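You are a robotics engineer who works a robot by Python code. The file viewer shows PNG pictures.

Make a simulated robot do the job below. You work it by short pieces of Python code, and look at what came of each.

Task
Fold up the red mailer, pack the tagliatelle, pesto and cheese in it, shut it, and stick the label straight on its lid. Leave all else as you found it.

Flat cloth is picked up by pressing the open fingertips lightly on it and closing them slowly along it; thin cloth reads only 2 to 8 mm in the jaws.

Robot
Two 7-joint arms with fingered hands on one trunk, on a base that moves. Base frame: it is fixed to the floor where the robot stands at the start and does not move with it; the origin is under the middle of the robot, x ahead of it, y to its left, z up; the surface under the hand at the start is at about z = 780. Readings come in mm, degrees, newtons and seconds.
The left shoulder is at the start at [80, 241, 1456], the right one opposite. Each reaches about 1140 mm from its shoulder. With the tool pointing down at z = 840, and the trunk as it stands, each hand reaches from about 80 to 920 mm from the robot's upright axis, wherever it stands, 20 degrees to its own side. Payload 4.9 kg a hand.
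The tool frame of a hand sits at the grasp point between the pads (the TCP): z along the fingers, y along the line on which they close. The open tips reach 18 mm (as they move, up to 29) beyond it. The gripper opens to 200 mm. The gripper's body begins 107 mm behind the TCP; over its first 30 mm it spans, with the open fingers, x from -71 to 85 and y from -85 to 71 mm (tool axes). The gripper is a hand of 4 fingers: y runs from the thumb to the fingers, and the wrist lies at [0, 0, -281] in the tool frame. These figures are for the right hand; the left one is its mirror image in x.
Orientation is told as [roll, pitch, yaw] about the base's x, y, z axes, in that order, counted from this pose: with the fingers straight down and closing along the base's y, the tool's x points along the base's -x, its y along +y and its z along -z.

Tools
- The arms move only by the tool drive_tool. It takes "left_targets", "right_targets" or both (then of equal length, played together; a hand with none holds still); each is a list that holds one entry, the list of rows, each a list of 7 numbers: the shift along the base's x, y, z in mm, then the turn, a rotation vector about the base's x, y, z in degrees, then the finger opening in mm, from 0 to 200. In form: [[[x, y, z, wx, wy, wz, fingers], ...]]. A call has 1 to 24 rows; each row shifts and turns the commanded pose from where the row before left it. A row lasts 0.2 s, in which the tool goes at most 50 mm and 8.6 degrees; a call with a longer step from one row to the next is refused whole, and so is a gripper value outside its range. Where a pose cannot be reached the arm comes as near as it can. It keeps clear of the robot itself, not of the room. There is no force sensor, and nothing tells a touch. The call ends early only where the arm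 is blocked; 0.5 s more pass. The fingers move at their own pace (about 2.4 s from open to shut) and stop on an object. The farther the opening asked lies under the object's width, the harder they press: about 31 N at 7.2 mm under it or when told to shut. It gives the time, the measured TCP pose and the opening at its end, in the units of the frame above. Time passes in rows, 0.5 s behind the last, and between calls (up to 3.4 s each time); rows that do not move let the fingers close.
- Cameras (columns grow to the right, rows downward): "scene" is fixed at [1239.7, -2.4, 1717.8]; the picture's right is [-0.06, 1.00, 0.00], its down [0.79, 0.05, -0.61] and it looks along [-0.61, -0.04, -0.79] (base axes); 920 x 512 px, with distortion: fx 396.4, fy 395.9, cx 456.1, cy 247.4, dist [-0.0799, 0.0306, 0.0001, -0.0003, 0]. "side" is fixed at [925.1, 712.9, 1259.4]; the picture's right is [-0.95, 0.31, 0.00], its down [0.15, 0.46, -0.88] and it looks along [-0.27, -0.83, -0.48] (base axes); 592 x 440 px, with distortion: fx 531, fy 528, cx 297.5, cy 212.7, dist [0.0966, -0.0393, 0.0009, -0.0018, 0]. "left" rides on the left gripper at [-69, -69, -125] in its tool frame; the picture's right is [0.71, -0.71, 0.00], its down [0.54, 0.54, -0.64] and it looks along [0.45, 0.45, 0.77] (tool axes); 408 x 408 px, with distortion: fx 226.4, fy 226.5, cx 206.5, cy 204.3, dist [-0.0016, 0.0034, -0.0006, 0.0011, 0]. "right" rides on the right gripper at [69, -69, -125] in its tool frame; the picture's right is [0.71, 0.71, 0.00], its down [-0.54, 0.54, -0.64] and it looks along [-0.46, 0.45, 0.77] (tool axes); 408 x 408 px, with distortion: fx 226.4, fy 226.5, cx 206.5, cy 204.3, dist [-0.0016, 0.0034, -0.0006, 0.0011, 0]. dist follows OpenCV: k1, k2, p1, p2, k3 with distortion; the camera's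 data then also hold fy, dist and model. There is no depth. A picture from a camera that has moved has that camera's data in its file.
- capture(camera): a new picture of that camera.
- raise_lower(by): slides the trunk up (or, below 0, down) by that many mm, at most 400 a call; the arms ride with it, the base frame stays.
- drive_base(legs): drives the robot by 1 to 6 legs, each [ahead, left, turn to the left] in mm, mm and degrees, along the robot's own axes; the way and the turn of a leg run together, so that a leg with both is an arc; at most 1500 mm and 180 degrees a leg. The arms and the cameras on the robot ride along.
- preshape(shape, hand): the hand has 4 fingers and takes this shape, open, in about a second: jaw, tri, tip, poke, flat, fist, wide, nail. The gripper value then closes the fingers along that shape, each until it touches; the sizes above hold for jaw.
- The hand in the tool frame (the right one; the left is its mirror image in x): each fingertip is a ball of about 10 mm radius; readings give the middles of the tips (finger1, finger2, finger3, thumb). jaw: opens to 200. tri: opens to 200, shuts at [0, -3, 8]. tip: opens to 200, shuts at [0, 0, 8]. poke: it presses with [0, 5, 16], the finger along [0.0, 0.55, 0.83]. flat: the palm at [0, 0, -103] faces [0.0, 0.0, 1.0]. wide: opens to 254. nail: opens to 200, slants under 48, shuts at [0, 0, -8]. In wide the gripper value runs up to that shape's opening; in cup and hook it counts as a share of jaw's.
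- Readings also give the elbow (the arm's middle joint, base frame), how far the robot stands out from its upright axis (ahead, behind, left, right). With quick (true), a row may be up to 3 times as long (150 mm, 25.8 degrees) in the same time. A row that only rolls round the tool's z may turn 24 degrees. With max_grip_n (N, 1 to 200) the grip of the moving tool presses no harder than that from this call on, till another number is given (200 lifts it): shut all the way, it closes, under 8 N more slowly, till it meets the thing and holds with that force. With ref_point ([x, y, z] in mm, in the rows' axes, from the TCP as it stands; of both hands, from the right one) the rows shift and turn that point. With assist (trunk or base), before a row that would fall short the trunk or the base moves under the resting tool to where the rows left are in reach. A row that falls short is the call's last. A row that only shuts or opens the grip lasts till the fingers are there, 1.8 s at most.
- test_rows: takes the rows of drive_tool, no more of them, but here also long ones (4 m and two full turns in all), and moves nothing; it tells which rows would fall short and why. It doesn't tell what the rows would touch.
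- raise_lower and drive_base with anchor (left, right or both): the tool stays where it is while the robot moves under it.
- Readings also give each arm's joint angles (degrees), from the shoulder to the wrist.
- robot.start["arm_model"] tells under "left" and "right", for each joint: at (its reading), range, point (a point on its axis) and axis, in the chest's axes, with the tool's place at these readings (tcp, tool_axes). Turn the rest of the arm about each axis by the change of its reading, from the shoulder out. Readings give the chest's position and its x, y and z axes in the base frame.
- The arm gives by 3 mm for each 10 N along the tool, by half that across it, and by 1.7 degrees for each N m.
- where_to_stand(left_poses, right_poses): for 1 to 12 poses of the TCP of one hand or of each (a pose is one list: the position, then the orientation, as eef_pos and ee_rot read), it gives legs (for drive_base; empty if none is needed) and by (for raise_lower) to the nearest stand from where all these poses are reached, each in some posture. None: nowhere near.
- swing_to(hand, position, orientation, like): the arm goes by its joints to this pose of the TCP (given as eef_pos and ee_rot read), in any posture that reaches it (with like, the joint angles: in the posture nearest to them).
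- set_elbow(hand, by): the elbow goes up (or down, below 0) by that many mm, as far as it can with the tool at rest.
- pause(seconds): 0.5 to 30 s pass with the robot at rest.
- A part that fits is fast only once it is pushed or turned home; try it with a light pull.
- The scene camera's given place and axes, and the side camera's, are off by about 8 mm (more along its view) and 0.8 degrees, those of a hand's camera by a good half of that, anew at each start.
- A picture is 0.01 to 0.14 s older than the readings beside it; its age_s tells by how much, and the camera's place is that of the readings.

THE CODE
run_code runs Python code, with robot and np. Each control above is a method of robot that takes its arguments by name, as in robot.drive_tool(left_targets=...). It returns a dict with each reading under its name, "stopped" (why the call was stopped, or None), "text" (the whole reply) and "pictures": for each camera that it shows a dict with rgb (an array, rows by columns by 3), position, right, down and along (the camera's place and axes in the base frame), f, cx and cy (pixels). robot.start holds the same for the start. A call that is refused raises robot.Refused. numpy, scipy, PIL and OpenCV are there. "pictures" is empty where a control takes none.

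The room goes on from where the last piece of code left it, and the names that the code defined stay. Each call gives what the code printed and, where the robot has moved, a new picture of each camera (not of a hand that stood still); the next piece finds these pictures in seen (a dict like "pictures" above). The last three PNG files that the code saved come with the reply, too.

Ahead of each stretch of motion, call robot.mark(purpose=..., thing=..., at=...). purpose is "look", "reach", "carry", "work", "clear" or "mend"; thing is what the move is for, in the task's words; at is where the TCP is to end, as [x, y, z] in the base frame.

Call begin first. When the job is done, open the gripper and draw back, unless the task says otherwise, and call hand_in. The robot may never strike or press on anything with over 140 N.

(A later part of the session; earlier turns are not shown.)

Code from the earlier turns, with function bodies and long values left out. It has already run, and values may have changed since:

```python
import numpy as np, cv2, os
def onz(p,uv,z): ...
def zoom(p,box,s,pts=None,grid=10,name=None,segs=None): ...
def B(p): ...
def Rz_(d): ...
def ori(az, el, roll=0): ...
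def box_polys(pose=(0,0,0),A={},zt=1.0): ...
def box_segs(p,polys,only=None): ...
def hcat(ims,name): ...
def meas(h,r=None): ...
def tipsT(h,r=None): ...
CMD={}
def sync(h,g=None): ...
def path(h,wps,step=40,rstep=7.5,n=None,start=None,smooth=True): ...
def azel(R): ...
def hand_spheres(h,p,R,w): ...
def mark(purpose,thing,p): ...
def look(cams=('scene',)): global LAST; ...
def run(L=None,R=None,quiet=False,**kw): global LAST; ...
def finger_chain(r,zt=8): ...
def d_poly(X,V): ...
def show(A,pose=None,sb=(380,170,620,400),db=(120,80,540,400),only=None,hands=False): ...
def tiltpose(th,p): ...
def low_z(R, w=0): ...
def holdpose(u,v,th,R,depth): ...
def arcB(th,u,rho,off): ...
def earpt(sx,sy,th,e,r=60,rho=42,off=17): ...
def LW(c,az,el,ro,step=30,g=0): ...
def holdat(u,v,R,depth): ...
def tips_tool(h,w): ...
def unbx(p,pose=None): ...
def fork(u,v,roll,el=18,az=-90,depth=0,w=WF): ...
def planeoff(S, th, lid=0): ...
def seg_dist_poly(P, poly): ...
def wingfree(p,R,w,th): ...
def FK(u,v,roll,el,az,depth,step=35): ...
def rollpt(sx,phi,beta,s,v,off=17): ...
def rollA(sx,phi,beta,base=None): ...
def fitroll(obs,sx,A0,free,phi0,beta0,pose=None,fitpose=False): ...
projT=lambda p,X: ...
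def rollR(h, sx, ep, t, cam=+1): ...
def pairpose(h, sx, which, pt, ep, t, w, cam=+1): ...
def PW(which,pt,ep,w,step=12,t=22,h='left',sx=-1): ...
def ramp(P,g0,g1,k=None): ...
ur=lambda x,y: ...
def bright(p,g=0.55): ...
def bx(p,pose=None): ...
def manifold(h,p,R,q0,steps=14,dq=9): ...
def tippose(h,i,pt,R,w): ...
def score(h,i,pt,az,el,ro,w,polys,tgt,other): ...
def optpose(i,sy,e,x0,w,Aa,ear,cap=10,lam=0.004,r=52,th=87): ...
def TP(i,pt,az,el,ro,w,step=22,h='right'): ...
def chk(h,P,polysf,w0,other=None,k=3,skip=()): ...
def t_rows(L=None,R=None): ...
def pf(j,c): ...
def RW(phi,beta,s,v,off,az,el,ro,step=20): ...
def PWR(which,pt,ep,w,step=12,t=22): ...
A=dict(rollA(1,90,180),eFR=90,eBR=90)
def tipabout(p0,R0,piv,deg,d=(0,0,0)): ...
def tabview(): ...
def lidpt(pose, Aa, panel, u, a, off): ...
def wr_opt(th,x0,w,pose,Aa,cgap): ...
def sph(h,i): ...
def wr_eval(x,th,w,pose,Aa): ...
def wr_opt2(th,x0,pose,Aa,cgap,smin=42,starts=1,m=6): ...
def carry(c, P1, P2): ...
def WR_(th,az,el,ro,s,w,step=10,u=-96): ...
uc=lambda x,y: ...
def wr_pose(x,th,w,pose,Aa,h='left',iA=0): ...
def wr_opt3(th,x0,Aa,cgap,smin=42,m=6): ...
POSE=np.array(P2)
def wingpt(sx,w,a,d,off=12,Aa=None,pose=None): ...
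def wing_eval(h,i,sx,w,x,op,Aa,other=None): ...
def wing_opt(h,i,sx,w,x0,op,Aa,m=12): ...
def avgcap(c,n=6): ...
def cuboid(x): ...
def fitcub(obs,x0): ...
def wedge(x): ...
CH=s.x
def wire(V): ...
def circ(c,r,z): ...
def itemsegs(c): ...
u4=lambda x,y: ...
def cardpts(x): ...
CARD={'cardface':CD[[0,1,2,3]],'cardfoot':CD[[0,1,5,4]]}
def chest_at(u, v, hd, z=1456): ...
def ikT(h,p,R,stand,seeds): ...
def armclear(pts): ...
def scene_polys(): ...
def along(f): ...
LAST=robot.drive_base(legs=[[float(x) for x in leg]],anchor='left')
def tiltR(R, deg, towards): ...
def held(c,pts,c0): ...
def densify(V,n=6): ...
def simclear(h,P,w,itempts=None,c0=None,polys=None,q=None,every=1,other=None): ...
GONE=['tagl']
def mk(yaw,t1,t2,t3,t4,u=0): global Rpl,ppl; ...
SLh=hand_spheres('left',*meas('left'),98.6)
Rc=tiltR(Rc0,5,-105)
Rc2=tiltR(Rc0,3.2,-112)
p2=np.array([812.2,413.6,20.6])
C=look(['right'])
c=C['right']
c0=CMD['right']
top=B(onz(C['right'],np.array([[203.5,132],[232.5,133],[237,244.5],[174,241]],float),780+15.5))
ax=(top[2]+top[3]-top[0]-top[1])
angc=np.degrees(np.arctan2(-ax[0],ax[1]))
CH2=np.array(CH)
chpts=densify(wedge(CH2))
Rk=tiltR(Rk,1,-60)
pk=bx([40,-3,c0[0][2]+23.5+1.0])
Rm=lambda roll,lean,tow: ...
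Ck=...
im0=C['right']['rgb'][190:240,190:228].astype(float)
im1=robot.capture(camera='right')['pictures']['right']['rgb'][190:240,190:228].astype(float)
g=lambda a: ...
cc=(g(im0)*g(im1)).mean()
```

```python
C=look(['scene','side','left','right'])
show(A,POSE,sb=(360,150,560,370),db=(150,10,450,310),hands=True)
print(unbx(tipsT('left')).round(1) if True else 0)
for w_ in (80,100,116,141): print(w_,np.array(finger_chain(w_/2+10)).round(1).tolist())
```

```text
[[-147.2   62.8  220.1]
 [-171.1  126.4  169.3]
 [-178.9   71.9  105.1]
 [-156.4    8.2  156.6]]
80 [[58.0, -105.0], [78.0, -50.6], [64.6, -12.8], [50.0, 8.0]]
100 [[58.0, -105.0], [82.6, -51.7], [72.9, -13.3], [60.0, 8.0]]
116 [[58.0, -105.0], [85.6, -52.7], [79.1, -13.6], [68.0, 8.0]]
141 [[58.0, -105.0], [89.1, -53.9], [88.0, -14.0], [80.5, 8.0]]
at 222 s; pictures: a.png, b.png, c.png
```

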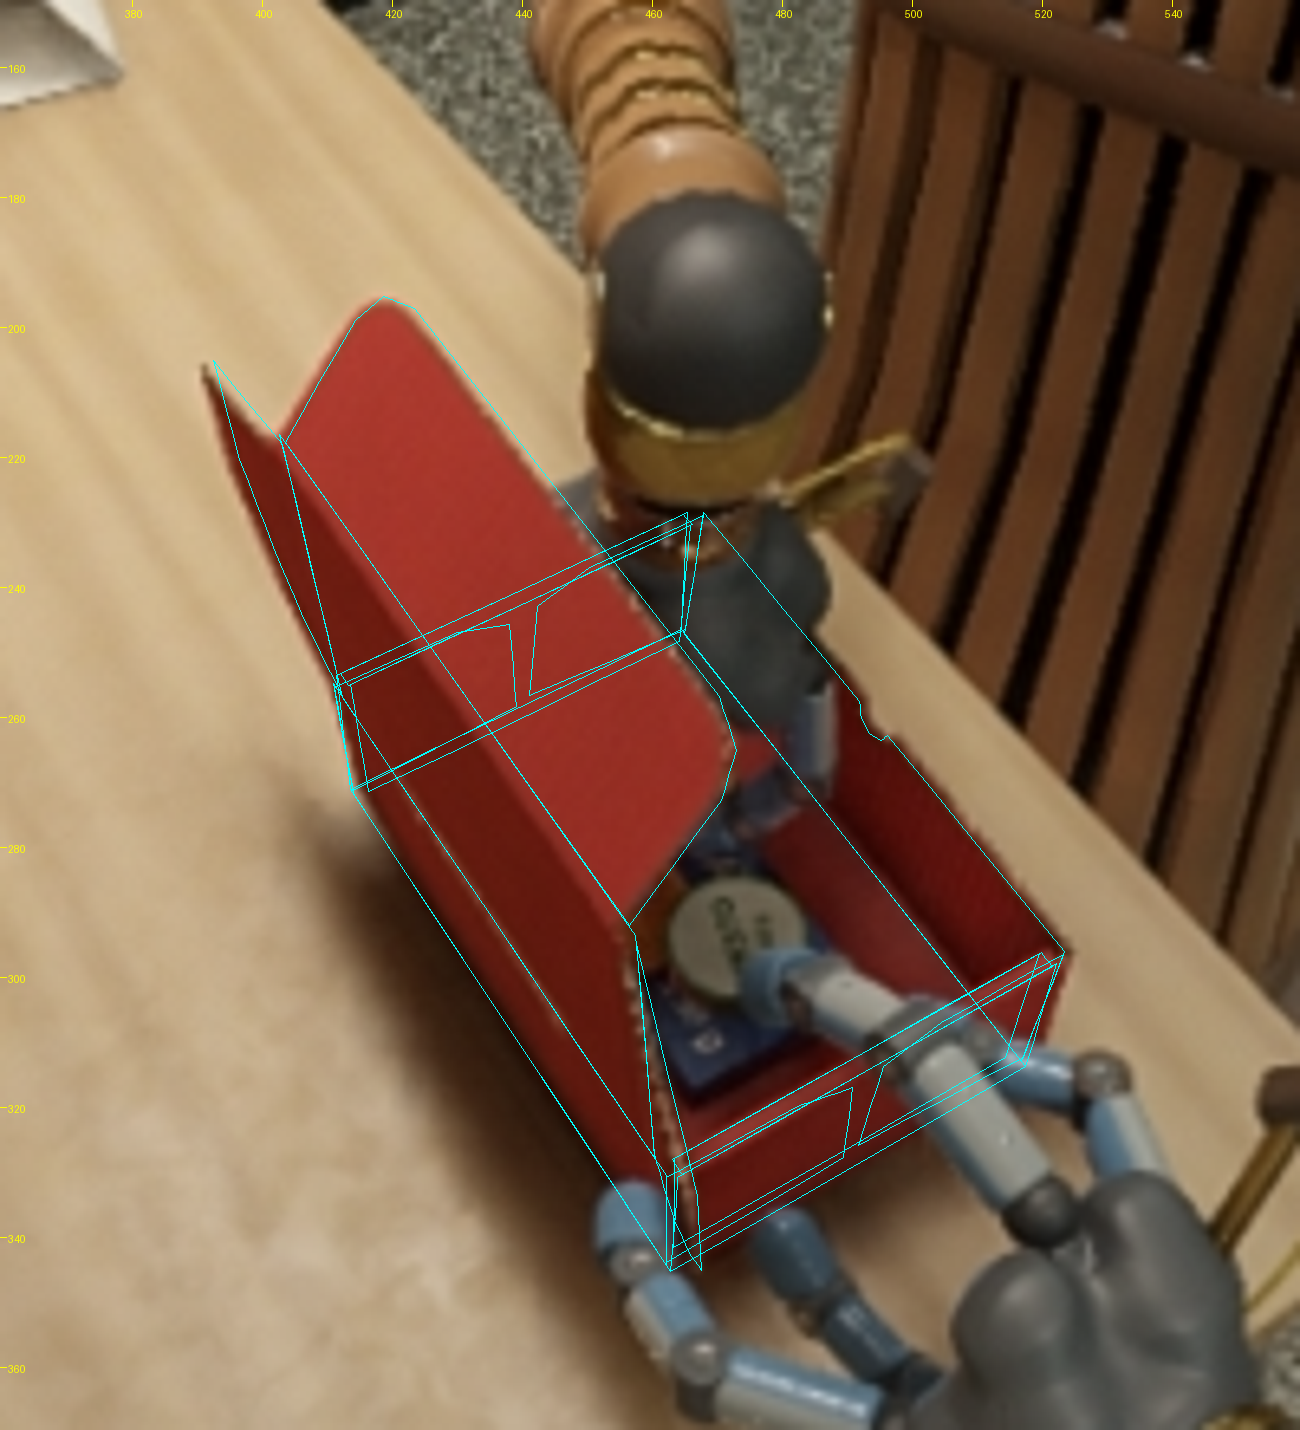

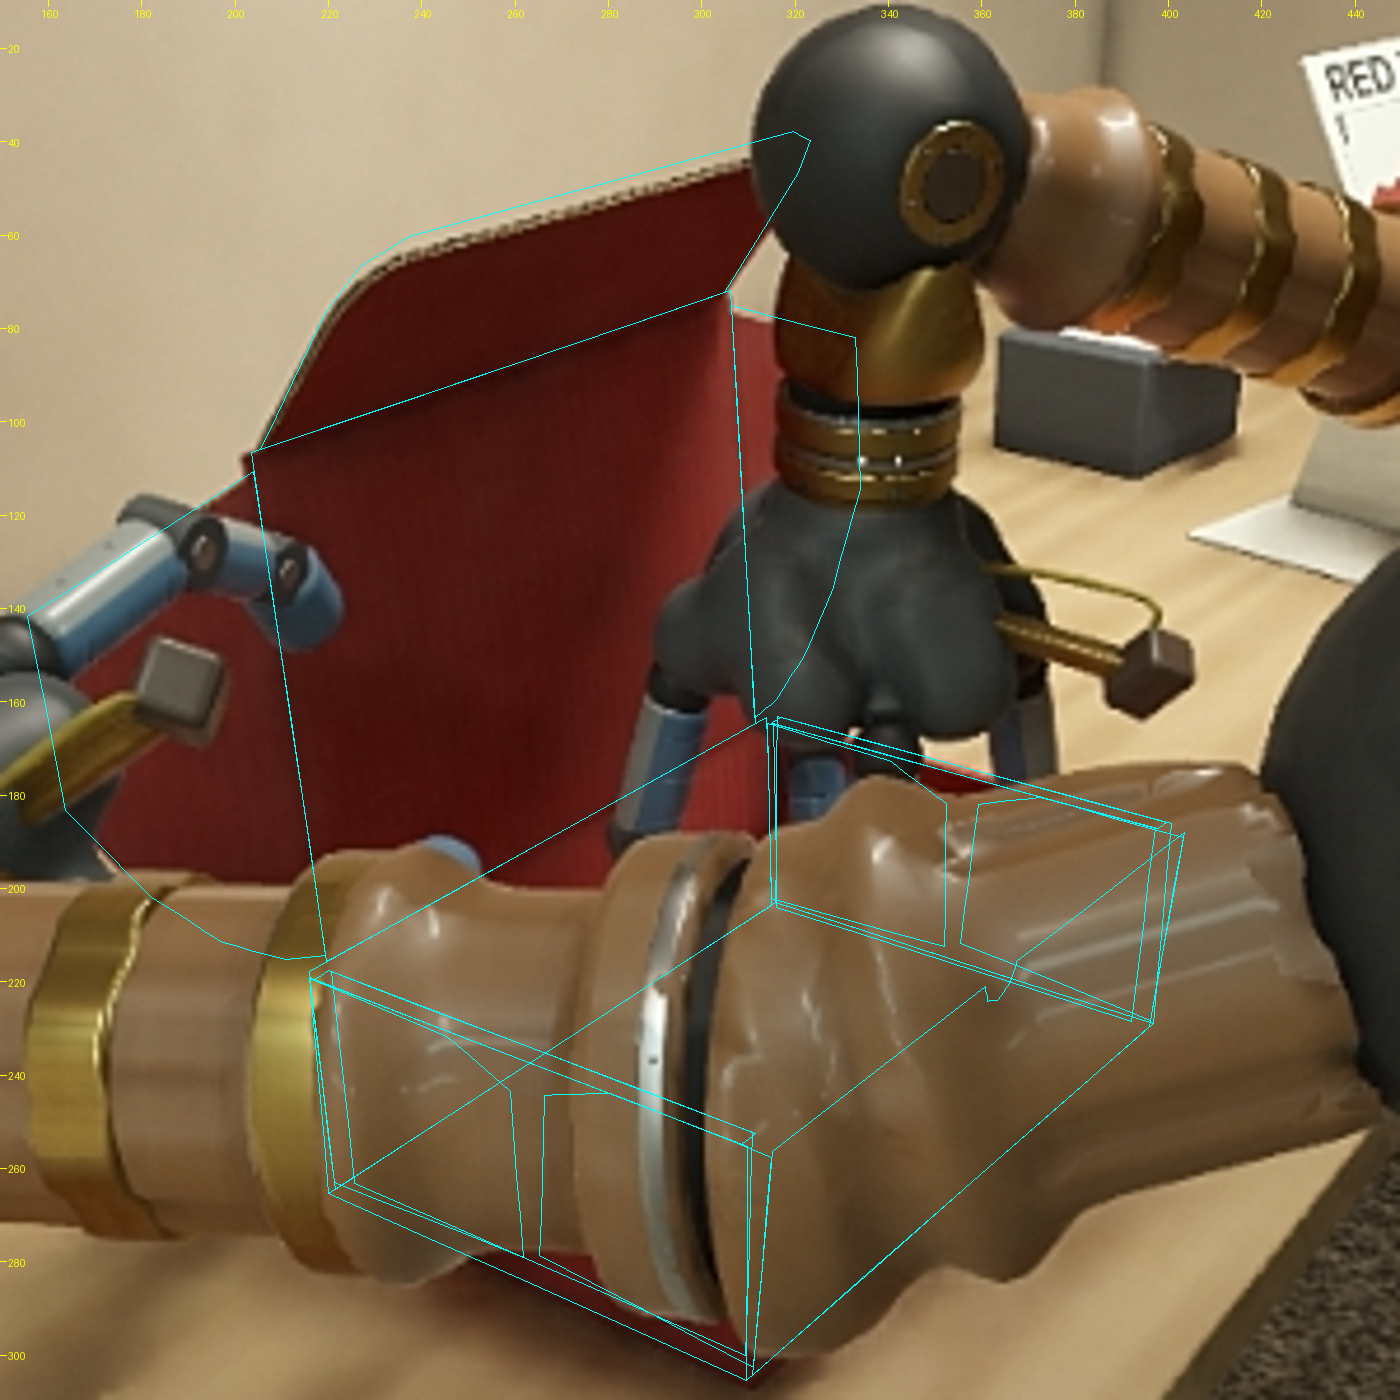

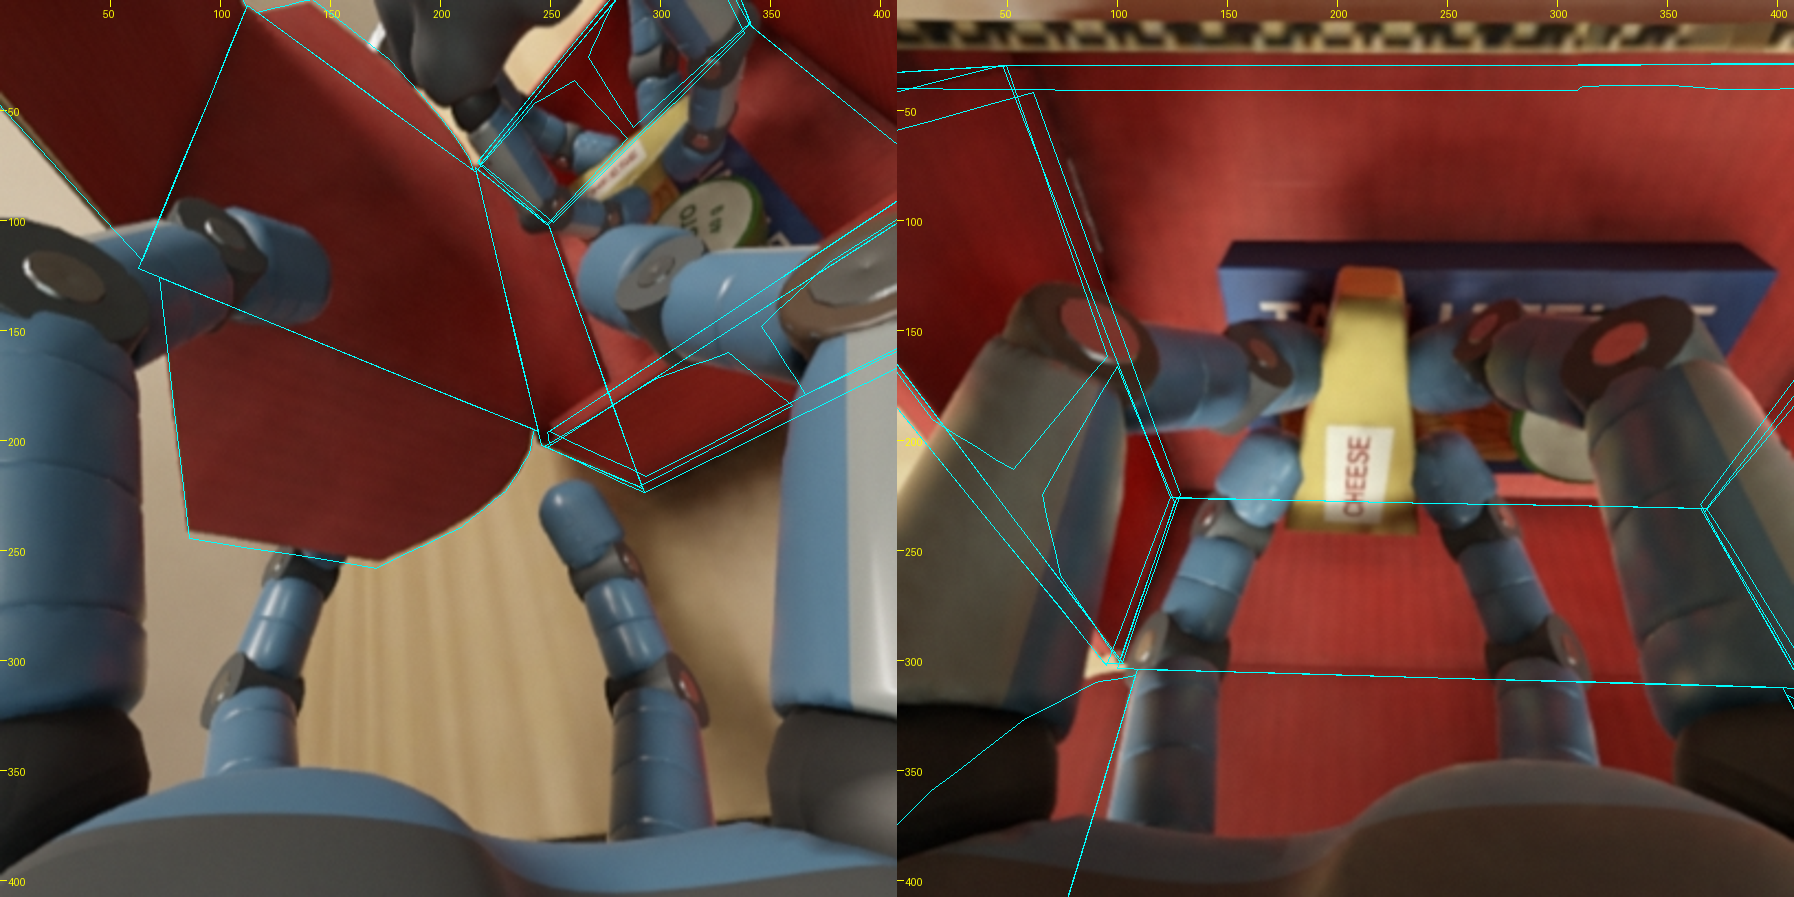

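```python
sync('right',20); p,R,_=CMD['right']
dz=held((p,R),chpts,c0)[:,2].min()-23.8
run(R=[(p-[0,0,dz],R,20)],quiet=True)
print(meas('right')[0],tipsT('right').round(1).tolist())
mark('clear','cheese',p-[0,0,dz-3])
run(R=[(p-[0,0,dz-3],R,90),(p-[0,0,dz-3],R,140)],max_grip_n=200)
C=look(['left','right'])
hcat([zoom(C[c],(0,0,408,408),2.2,segs=box_segs(C[c],box_polys(POSE,A)[0],None),grid=50) for c in('left','right')],'c.png')
print(unbx(tipsT('right')).round(1))
```

```text
[ 57.21 -20.11  42.4 ] [[34.7, -33.0, 37.6], [31.8, -1.4, 37.9], [83.5, -5.8, 38.9], [73.9, -38.1, 37.1]]
left pos [-149.4   59.4  164.8] err [1.1 0.3 0.3] roterr [0.1 0.2 0.2] azelroll [ 84.1  14.4 -83.5] w 98.6 q [47.6, 33.5, -61.5, 65.9, 103.1, -101.4, -15.7] elbow [-264. -351.  314.]
   tips [[-125.6, 54.7, 220.1], [-146.5, 119.3, 169.3], [-156.8, 65.3, 105.1], [-137.3, 0.6, 156.6]]
right pos [ 57.9 -19.1  44.2] err [ 0.5 -0.9  0.1] roterr [-0.  -0.6  0.1] azelroll [ 30.   85.7 -72.4] w 141.9 q [-58.6, -3.5, 23.4, 112.6, -3.1, -109.2, 17.3] elbow [ 403. -235.  228.]
   tips [[-1.2, -73.6, 30.4], [3.7, 40.2, 37.3], [116.5, 34.1, 41.8], [112.6, -77.1, 34.5]]
t 224.7 stopped None chest z 1456.4 {"right joints allow a turn about the tool's z of": [150.0, -190.0]}
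[[-16.9 -59.6  30.4]
 [-17.3  54.2  37.3]
 [ 95.6  53.4  41.8]
 [ 96.9 -57.9  34.5]]
at 225 s; pictures: scene, right, side, c.png
```

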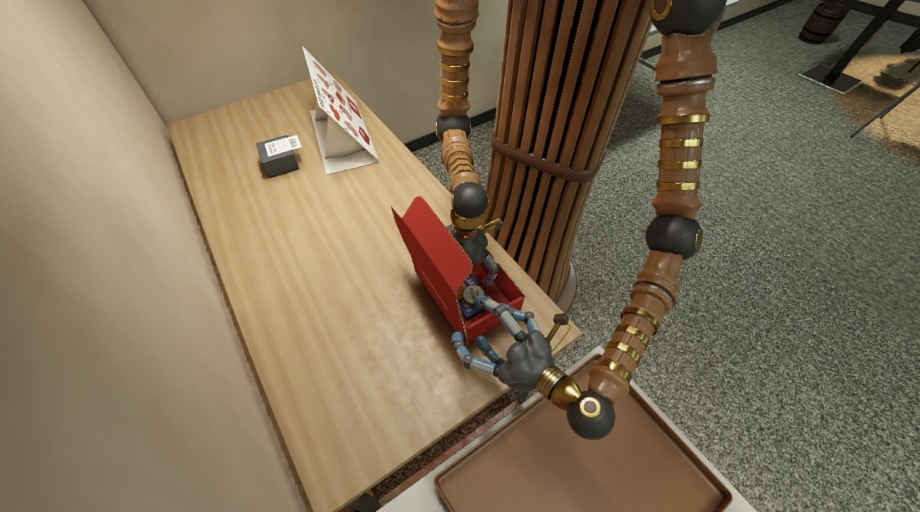

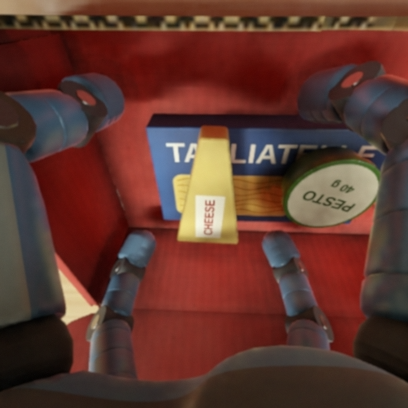

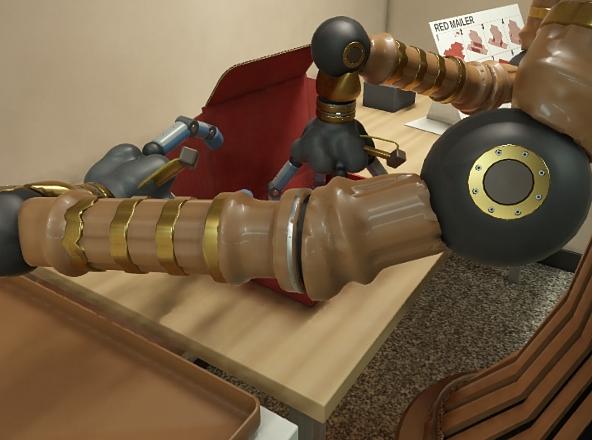

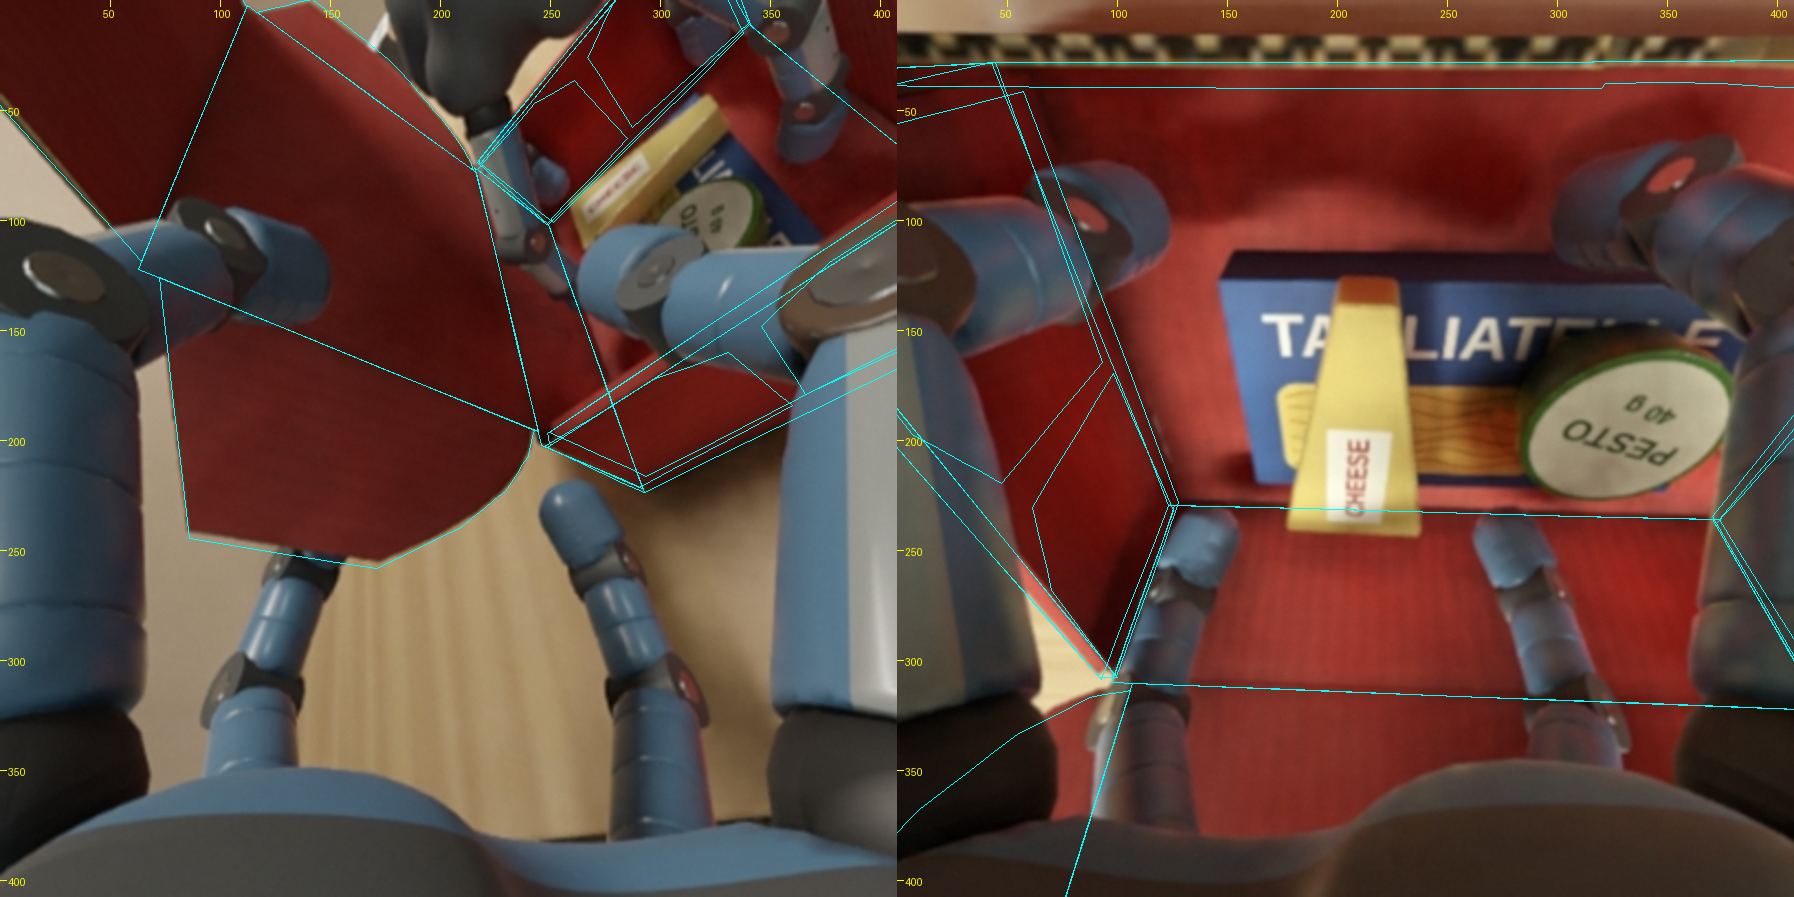

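```python
Rh=tiltR(ori(0,90,-42.3),2.8,-92.7); ph=bx([38,-0.5,18])
sync('right',140)
Hh=path('right',[(bx([38,-0.5,30]),Rh,140,14),(ph,Rh,140,7)])
simclear('right',Hh,141,other=SLh)
print(unbx(tips_tool('right',141)@Rh.T+ph).round(1))
SRh=hand_spheres('right',ph+[0,0,4],Rh,141)
sync('left',100)
def Lfold(w,a,d,az,el,ro,op=100,Aa=None,off=11.5):
    R=ori(az-POSE[2],el,ro); return (tippose('left',1,wingpt(-1,w,a,d,off,Aa),R,op),R,op)
def wingclear(h,c,op,Aa,own=(),other=None):
    S_=hand_spheres(h,c[0],c[1],op); P=box_polys(POSE,Aa)[0]; o={}
    for k in('lid','tuck','B','F','bL','bR','L','R','iL','iR','wL','wR'):
        dd=d_poly(S_[:,:3],P[k])-S_[:,3]-1
        for i in range(4): o[k+str(i)]=dd[sph(h,i)].min()
        o[k+'h']=dd[60:].min()
    if other is not None: o['hand']=(np.linalg.norm(S_[:,None,:3]-other[None,:,:3],axis=2)-S_[:,3:4]-other[None,:,3]).min()
    o['table']=(S_[:,2]-S_[:,3]).min()
    return [(k,int(round(v))) for k,v in sorted(o.items(),key=lambda t:t[1])[:6]]
ws=np.linspace(-18,114,13); LF=[]
for w in ws:
    s=(w+18)/132
    c=Lfold(w,85-1*s,62-10*s,82-9*s,14.4+7*s,-83.5+8.5*s); LF.append(c)
    print(round(w),unbx(c[0]).round(),unbx(tips_tool('left',100)@c[1].T+c[0])[[1,2]].round().tolist(),wingclear('left',c,100,dict(A,wL=w),other=SRh))
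simclear('left',LF,100,polys=CARD,every=3)
```

```text
0 [56, -17, 31] [('base', 8), ('table', 10)] item  arm (11, 'tuck') [-58, -4, 24, 111, -1, -106, 17] 0 [405, -237, 228]
1 [56, -17, 23] [('base', 0), ('table', 2)] item  arm (12, 'tuck') [-58, -4, 24, 110, -1, -105, 17] 0 [408, -237, 228]
2 [56, -17, 18] [('base', -5), ('table', -3)] item  arm (13, 'tuck') [-58, -4, 24, 109, -1, -104, 17] 0 [409, -237, 228]
[[-19.  -56.9   7.2]
 [-18.9  56.8  12.8]
 [ 95.   56.7  12.8]
 [ 94.9 -57.    7.2]]
-18 [-177.   65.  163.] [[-176.0, 125.0, 167.0], [-185.0, 70.0, 103.0]] [('wL1', 0), ('wL2', 31), ('wL0', 34), ('lid0', 38), ('bL2', 45), ('L2', 45)]
-7 [-181.   53.  163.] [[-180.0, 114.0, 168.0], [-190.0, 60.0, 103.0]] [('wL1', 0), ('wL2', 34), ('wL0', 41), ('bL2', 49), ('L2', 49), ('lid0', 49)]
4 [-182.   42.  163.] [[-182.0, 102.0, 169.0], [-191.0, 49.0, 103.0]] [('wL1', 0), ('wL2', 36), ('wL0', 46), ('lid1', 50), ('L2', 51), ('bL2', 51)]
15 [-181.   30.  163.] [[-181.0, 91.0, 169.0], [-191.0, 38.0, 104.0]] [('wL1', 0), ('wL2', 38), ('lid1', 49), ('wL0', 49), ('L2', 51), ('bL2', 51)]
26 [-178.   19.  163.] [[-179.0, 79.0, 170.0], [-189.0, 27.0, 104.0]] [('wL1', 0), ('wL2', 39), ('lid1', 48), ('L2', 49), ('bL2', 49), ('wL0', 49)]
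37 [-173.    9.  163.] [[-174.0, 69.0, 171.0], [-184.0, 17.0, 104.0]] [('wL1', 0), ('wL2', 40), ('bL2', 45), ('L2', 45), ('wL0', 47), ('lid1', 47)]
48 [-166.    0.  163.] [[-168.0, 60.0, 171.0], [-178.0, 9.0, 104.0]] [('wL1', 0), ('bL2', 39), ('L2', 39), ('wL2', 42), ('wL0', 45), ('iL2', 45)]
59 [-157.   -7.  163.] [[-160.0, 53.0, 172.0], [-171.0, 2.0, 105.0]] [('wL1', 0), ('L2', 32), ('bL2', 32), ('iL2', 39), ('wL2', 43), ('wL0', 43)]
70 [-148.  -13.  163.] [[-151.0, 47.0, 172.0], [-162.0, -3.0, 105.0]] [('wL1', 0), ('bL2', 25), ('L2', 25), ('iL2', 31), ('wL0', 42), ('wL2', 44)]
81 [-138.  -17.  162.] [[-141.0, 43.0, 172.0], [-153.0, -7.0, 104.0]] [('wL1', 0), ('bL2', 17), ('L2', 17), ('iL2', 23), ('wL0', 41), ('lid1', 44)]
92 [-127.  -19.  162.] [[-131.0, 41.0, 172.0], [-143.0, -8.0, 104.0]] [('wL1', 0), ('L2', 11), ('bL2', 11), ('iL2', 15), ('wL0', 41), ('lid1', 43)]
103 [-116.  -19.  161.] [[-120.0, 41.0, 172.0], [-133.0, -8.0, 104.0]] [('wL1', 0), ('bL2', 8), ('L2', 8), ('iL2', 9), ('lid1', 39), ('wL0', 41)]
114 [-106.  -17.  160.] [[-110.0, 43.0, 172.0], [-124.0, -6.0, 103.0]] [('wL1', 0), ('bL2', 6), ('L2', 6), ('iL2', 7), ('lid1', 35), ('wL0', 43)]
0 [-156, 58, 163] [('tray', 80), ('table', 83)] item  arm (925, 'cardface') [46, 35, -62, 63, 104, -102, -18] 0 [-271, -342, 322]
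3 [-161, 24, 163] [('tray', 79), ('table', 85)] item  arm (926, 'cardface') [55, 31, -65, 72, 100, -102, -16] 0 [-261, -386, 302]
6 [-147, -7, 163] [('table', 87), ('tray', 89)] item  arm (914, 'cardface') [65, 26, -69, 81, 96, -103, -14] 0 [-233, -426, 280]
9 [-120, -25, 162] [('table', 88), ('tray', 106)] item  arm (884, 'cardface') [74, 20, -74, 90, 90, -104, -12] 0 [-192, -451, 260]
12 [-88, -26, 160] [('table', 88), ('tray', 126)] item  arm (844, 'cardface') [81, 14, -79, 95, 84, -104, -12] 0 [-148, -458, 245]
at 225 s; pictures: none, as the robot has not moved
```

```python
def Rfold(w,a,d,az,el,ro,op=80,Aa=None,off=11.5,i=3):
    R=ori(az-POSE[2],el,ro); return (tippose('right',i,wingpt(1,w,a,d,off,Aa),R,op),R,op)
RF=[]
for w in np.linspace(0,97,10):
    s=w/97; c=Rfold(w,72,66-10*s,-97-3*s,2-2*s,55); RF.append(c)
    print(round(w),unbx(c[0]).round(),unbx(tips_tool('right',80)@c[1].T+c[0]).round().tolist(),wingclear('right',c,80,dict(A,wR=w)))
oriB=lambda az,el,ro: ori(az-POSE[2],el,ro)
pre=RF[0][0]+bx([8,14,0])-bx([0,0,0])
Ro=path('right',[(bx([38,-1,60]),tiltR(ori(0,90,-42.3),5,-85),130,36),(bx([55,-8,128]),tiltR(ori(0,90,-42.3),16,-40),100,40),(bx([150,-12,165]),oriB(-82,52,42),80,46),(bx([232,10,182]),oriB(-88,24,48),80,46),(bx([236,100,186]),oriB(-95,6,54),80,46),(bx([215,152,185]),RF[0][1],80,40),(pre,RF[0][1],80,25)],start=(ph+[0,0,5],Rh,140))
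simclear('right',Ro,141)
simclear('right',Ro+RF,80,polys=CARD,every=3)
```

```text
0 [189. 147. 184.] [[183.0, 117.0, 225.0], [175.0, 186.0, 213.0], [179.0, 175.0, 143.0], [187.0, 105.0, 155.0]] [('wR3', -3), ('wR0', 7), ('lid0', 53), ('lid3', 55), ('tuck0', 62), ('wR2', 70)]
11 [189. 135. 185.] [[183.0, 105.0, 226.0], [175.0, 174.0, 214.0], [178.0, 162.0, 144.0], [187.0, 93.0, 156.0]] [('wR3', -1), ('wR0', 6), ('lid0', 51), ('lid3', 54), ('tuck0', 60), ('wR2', 67)]
22 [186. 123. 186.] [[181.0, 93.0, 227.0], [172.0, 162.0, 214.0], [176.0, 150.0, 145.0], [185.0, 81.0, 157.0]] [('wR3', 0), ('wR0', 5), ('lid0', 49), ('lid3', 53), ('tuck0', 58), ('wR2', 62)]
32 [182. 112. 187.] [[177.0, 82.0, 228.0], [167.0, 151.0, 215.0], [171.0, 139.0, 146.0], [180.0, 70.0, 158.0]] [('wR3', 0), ('wR0', 4), ('lid0', 47), ('lid3', 52), ('wR2', 54), ('tuck0', 56)]
43 [175. 102. 187.] [[171.0, 72.0, 228.0], [161.0, 141.0, 216.0], [164.0, 129.0, 146.0], [174.0, 60.0, 159.0]] [('wR3', 0), ('wR0', 3), ('wR2', 44), ('lid2', 44), ('lid0', 45), ('wR1', 47)]
54 [167.  94. 188.] [[163.0, 64.0, 229.0], [153.0, 133.0, 217.0], [156.0, 121.0, 147.0], [166.0, 52.0, 159.0]] [('wR3', 0), ('wR0', 2), ('wR2', 33), ('lid2', 33), ('wR1', 35), ('lid1', 35)]
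65 [158.  87. 188.] [[154.0, 57.0, 229.0], [143.0, 126.0, 217.0], [146.0, 114.0, 147.0], [157.0, 45.0, 160.0]] [('wR3', 0), ('wR0', 1), ('lid2', 21), ('wR2', 21), ('lid1', 24), ('wR1', 24)]
75 [148.  82. 189.] [[144.0, 53.0, 230.0], [133.0, 121.0, 217.0], [136.0, 109.0, 148.0], [147.0, 41.0, 160.0]] [('wR0', -1), ('wR3', 0), ('lid2', 10), ('wR2', 10), ('lid1', 15), ('wR1', 15)]
86 [137.  80. 189.] [[134.0, 50.0, 230.0], [122.0, 119.0, 218.0], [125.0, 106.0, 148.0], [136.0, 38.0, 160.0]] [('wR0', -2), ('wR3', 0), ('wR2', 2), ('lid2', 2), ('lid1', 9), ('wR1', 9)]
97 [126.  79. 189.] [[123.0, 49.0, 230.0], [111.0, 118.0, 218.0], [113.0, 106.0, 148.0], [126.0, 37.0, 160.0]] [('wR0', -3), ('wR3', 0), ('lid2', 1), ('wR2', 3), ('lid1', 8), ('wR1', 10)]
0 [56, -17, 59] [('iR', 11), ('bR', 11)] item  arm (24, 'tuck') [-58, -4, 24, 115, -2, -108, 17] 0 [407, -238, 228]
1 [63, -21, 102] [('bR', 10), ('iR', 10)] item  arm (56, 'tuck') [-58, -8, 23, 124, 0, -107, 19] 0 [438, -241, 229]
2 [76, -26, 131] [('bR', 11), ('iR', 11)] item  arm (82, 'tuck') [-58, -14, 23, 132, 3, -103, 21] 0 [480, -247, 233]
3 [99, -29, 145] [('bR', 14), ('iR', 14)] item  arm (101, 'tuck') [-54, -20, 24, 137, 11, -96, 21] 0 [531, -260, 244]
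4 [129, -32, 155] [('R', 27), ('bR', 27)] item  arm (132, 'tuck') [-49, -28, 24, 141, 20, -87, 20] 0 [586, -287, 265]
5 [159, -34, 163] [('tuck', 33), ('lid', 33)] item  arm (171, 'tuck') [-43, -36, 26, 143, 31, -77, 15] 0 [631, -323, 291]
6 [185, -33, 169] [('wR', 31), ('lid', 34)] item  arm (197, 'wR') [-39, -42, 29, 142, 44, -67, 7] 0 [664, -355, 319]
7 [212, -30, 174] [('wR', 25), ('lid', 45)] item  arm (218, 'wR') [-36, -47, 32, 139, 59, -60, -4] 0 [689, -378, 346]
8 [236, -24, 179] [('wR', 21), ('lid', 62)] item  arm (180, 'cardface') [-35, -50, 35, 135, 75, -56, -17] 0 [702, -392, 363]
9 [250, -17, 182] [('wR', 16), ('lid', 76)] item  arm (139, 'cardface') [-35, -50, 37, 129, 90, -55, -29] 0 [704, -395, 366]
10 [255, 3, 184] [('wR', 7), ('lid', 79)] item  arm (101, 'cardface') [-38, -48, 41, 122, 102, -58, -36] 0 [703, -369, 356]
11 [258, 43, 186] [('wR', 32), ('cardface', 72)] item  arm (64, 'cardface') [-45, -44, 48, 113, 113, -63, -41] 0 [695, -325, 336]
12 [258, 83, 186] [('wR', 43), ('cardface', 75)] item  arm (42, 'cardface') [-51, -39, 55, 104, 120, -69, -44] 0 [676, -282, 315]
13 [244, 123, 185] [('wR', 22), ('lid', 81)] item  arm (41, 'cardface') [-60, -35, 63, 97, 121, -72, -44] 0 [653, -238, 299]
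14 [223, 137, 184] [('wR', 3), ('lid', 61)] item  arm (54, 'cardface') [-64, -33, 65, 95, 121, -71, -44] 0 [640, -221, 293]
0 [56, -17, 59] [('table', 37), ('cart', 302)] item  arm (289, 'cardface') [-58, -4, 24, 115, -2, -108, 17] 0 [407, -238, 228]
3 [99, -29, 145] [('table', 110), ('cart', 375)] item  arm (245, 'cardface') [-54, -20, 24, 137, 11, -96, 21] 0 [531, -260, 244]
6 [185, -33, 169] [('table', 128), ('cardface', 285)] item  arm (256, 'cardface') [-39, -42, 29, 142, 44, -67, 7] 0 [664, -355, 319]
9 [250, -17, 182] [('table', 132), ('cardface', 140)] item  arm (139, 'cardface') [-35, -50, 37, 129, 90, -55, -29] 0 [704, -395, 366]
12 [258, 83, 186] [('cardface', 75), ('table', 115)] item  arm (42, 'cardface') [-51, -39, 55, 104, 120, -69, -44] 0 [676, -282, 315]
15 [214, 123, 184] [('table', 109), ('cardface', 136)] item  arm (62, 'cardface') [-61, -33, 62, 97, 120, -70, -44] 0 [642, -230, 292]
18 [205, 88, 187] [('table', 111), ('cardface', 132)] item  arm (72, 'cardface') [-57, -35, 56, 101, 121, -69, -44] 0 [648, -253, 295]
21 [180, 65, 188] [('table', 112), ('cardface', 150)] item  arm (92, 'cardface') [-55, -35, 51, 103, 120, -66, -45] 0 [645, -261, 294]
24 [148, 58, 189] [('table', 112), ('cardface', 181)] item  arm (112, 'cardface') [-57, -33, 50, 103, 119, -64, -44] 0 [633, -253, 287]
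at 225 s; pictures: none, as the robot has not moved
```

```python
mark('reach','red mailer',ph)
run(R=Hh,quiet=True)
print('R',meas('right')[0]-ph,unbx(tipsT('right')).round(1).tolist())
sync('left',100)
LF=[]
for w in np.linspace(-16,110,12):
    s=(w+18)/132; LF.append(Lfold(w,85-1*s,61-9*s,82-9*s,14.4+7*s,-83.5+8.5*s))
print(np.linalg.norm(LF[0][0]-CMD['left'][0]))
mark('work','red mailer',LF[-1][0])
run(L=LF[:7])
C=look(['scene','side','left','right'])
A1=dict(A,wL=53)
show(A1,POSE,sb=(360,150,560,370),db=(150,10,450,310),hands=True)
```

```text
R [ 1.14 -0.05  4.4 ] [[-16.2, -56.0, 13.4], [-18.0, 55.9, 15.7], [95.0, 55.2, 15.4], [96.0, -56.3, 12.5]]
7.697693828915932
left pos [-143.5  -13.7  162.8] err [-0.1 -3.7 -0.1] roterr [-0.3  0.1  0.3] azelroll [ 79.6  18.3 -79.2] w 98.7 q [67.5, 23.5, -69.0, 84.2, 93.6, -104.5, -12.7] elbow [-219. -432.  274.]
   tips [[-115.2, -20.2, 215.8], [-144.4, 46.5, 168.3], [-155.8, -4.7, 104.3], [-128.9, -71.1, 150.0]]
right pos [ 57.3 -17.   22.6] err [0.8 0.1 4.6] roterr [-1.4  0.6  0.1] azelroll [-19.2  88.5 -23.2] w 139.8 q [-57.0, -4.5, 24.0, 110.7, 1.0, -105.2, 16.4] elbow [ 411. -238.  228.]
   tips [[-0.6, -69.9, 13.8], [2.8, 42.0, 15.9], [115.7, 36.1, 15.4], [111.5, -75.3, 12.7]]
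t 227.7 stopped None chest z 1456.1 {"left joints allow a turn about the tool's z of": [150.0, -180.0]}
at 228 s; pictures: scene, right, left, side, a.png, b.png, c.png
```

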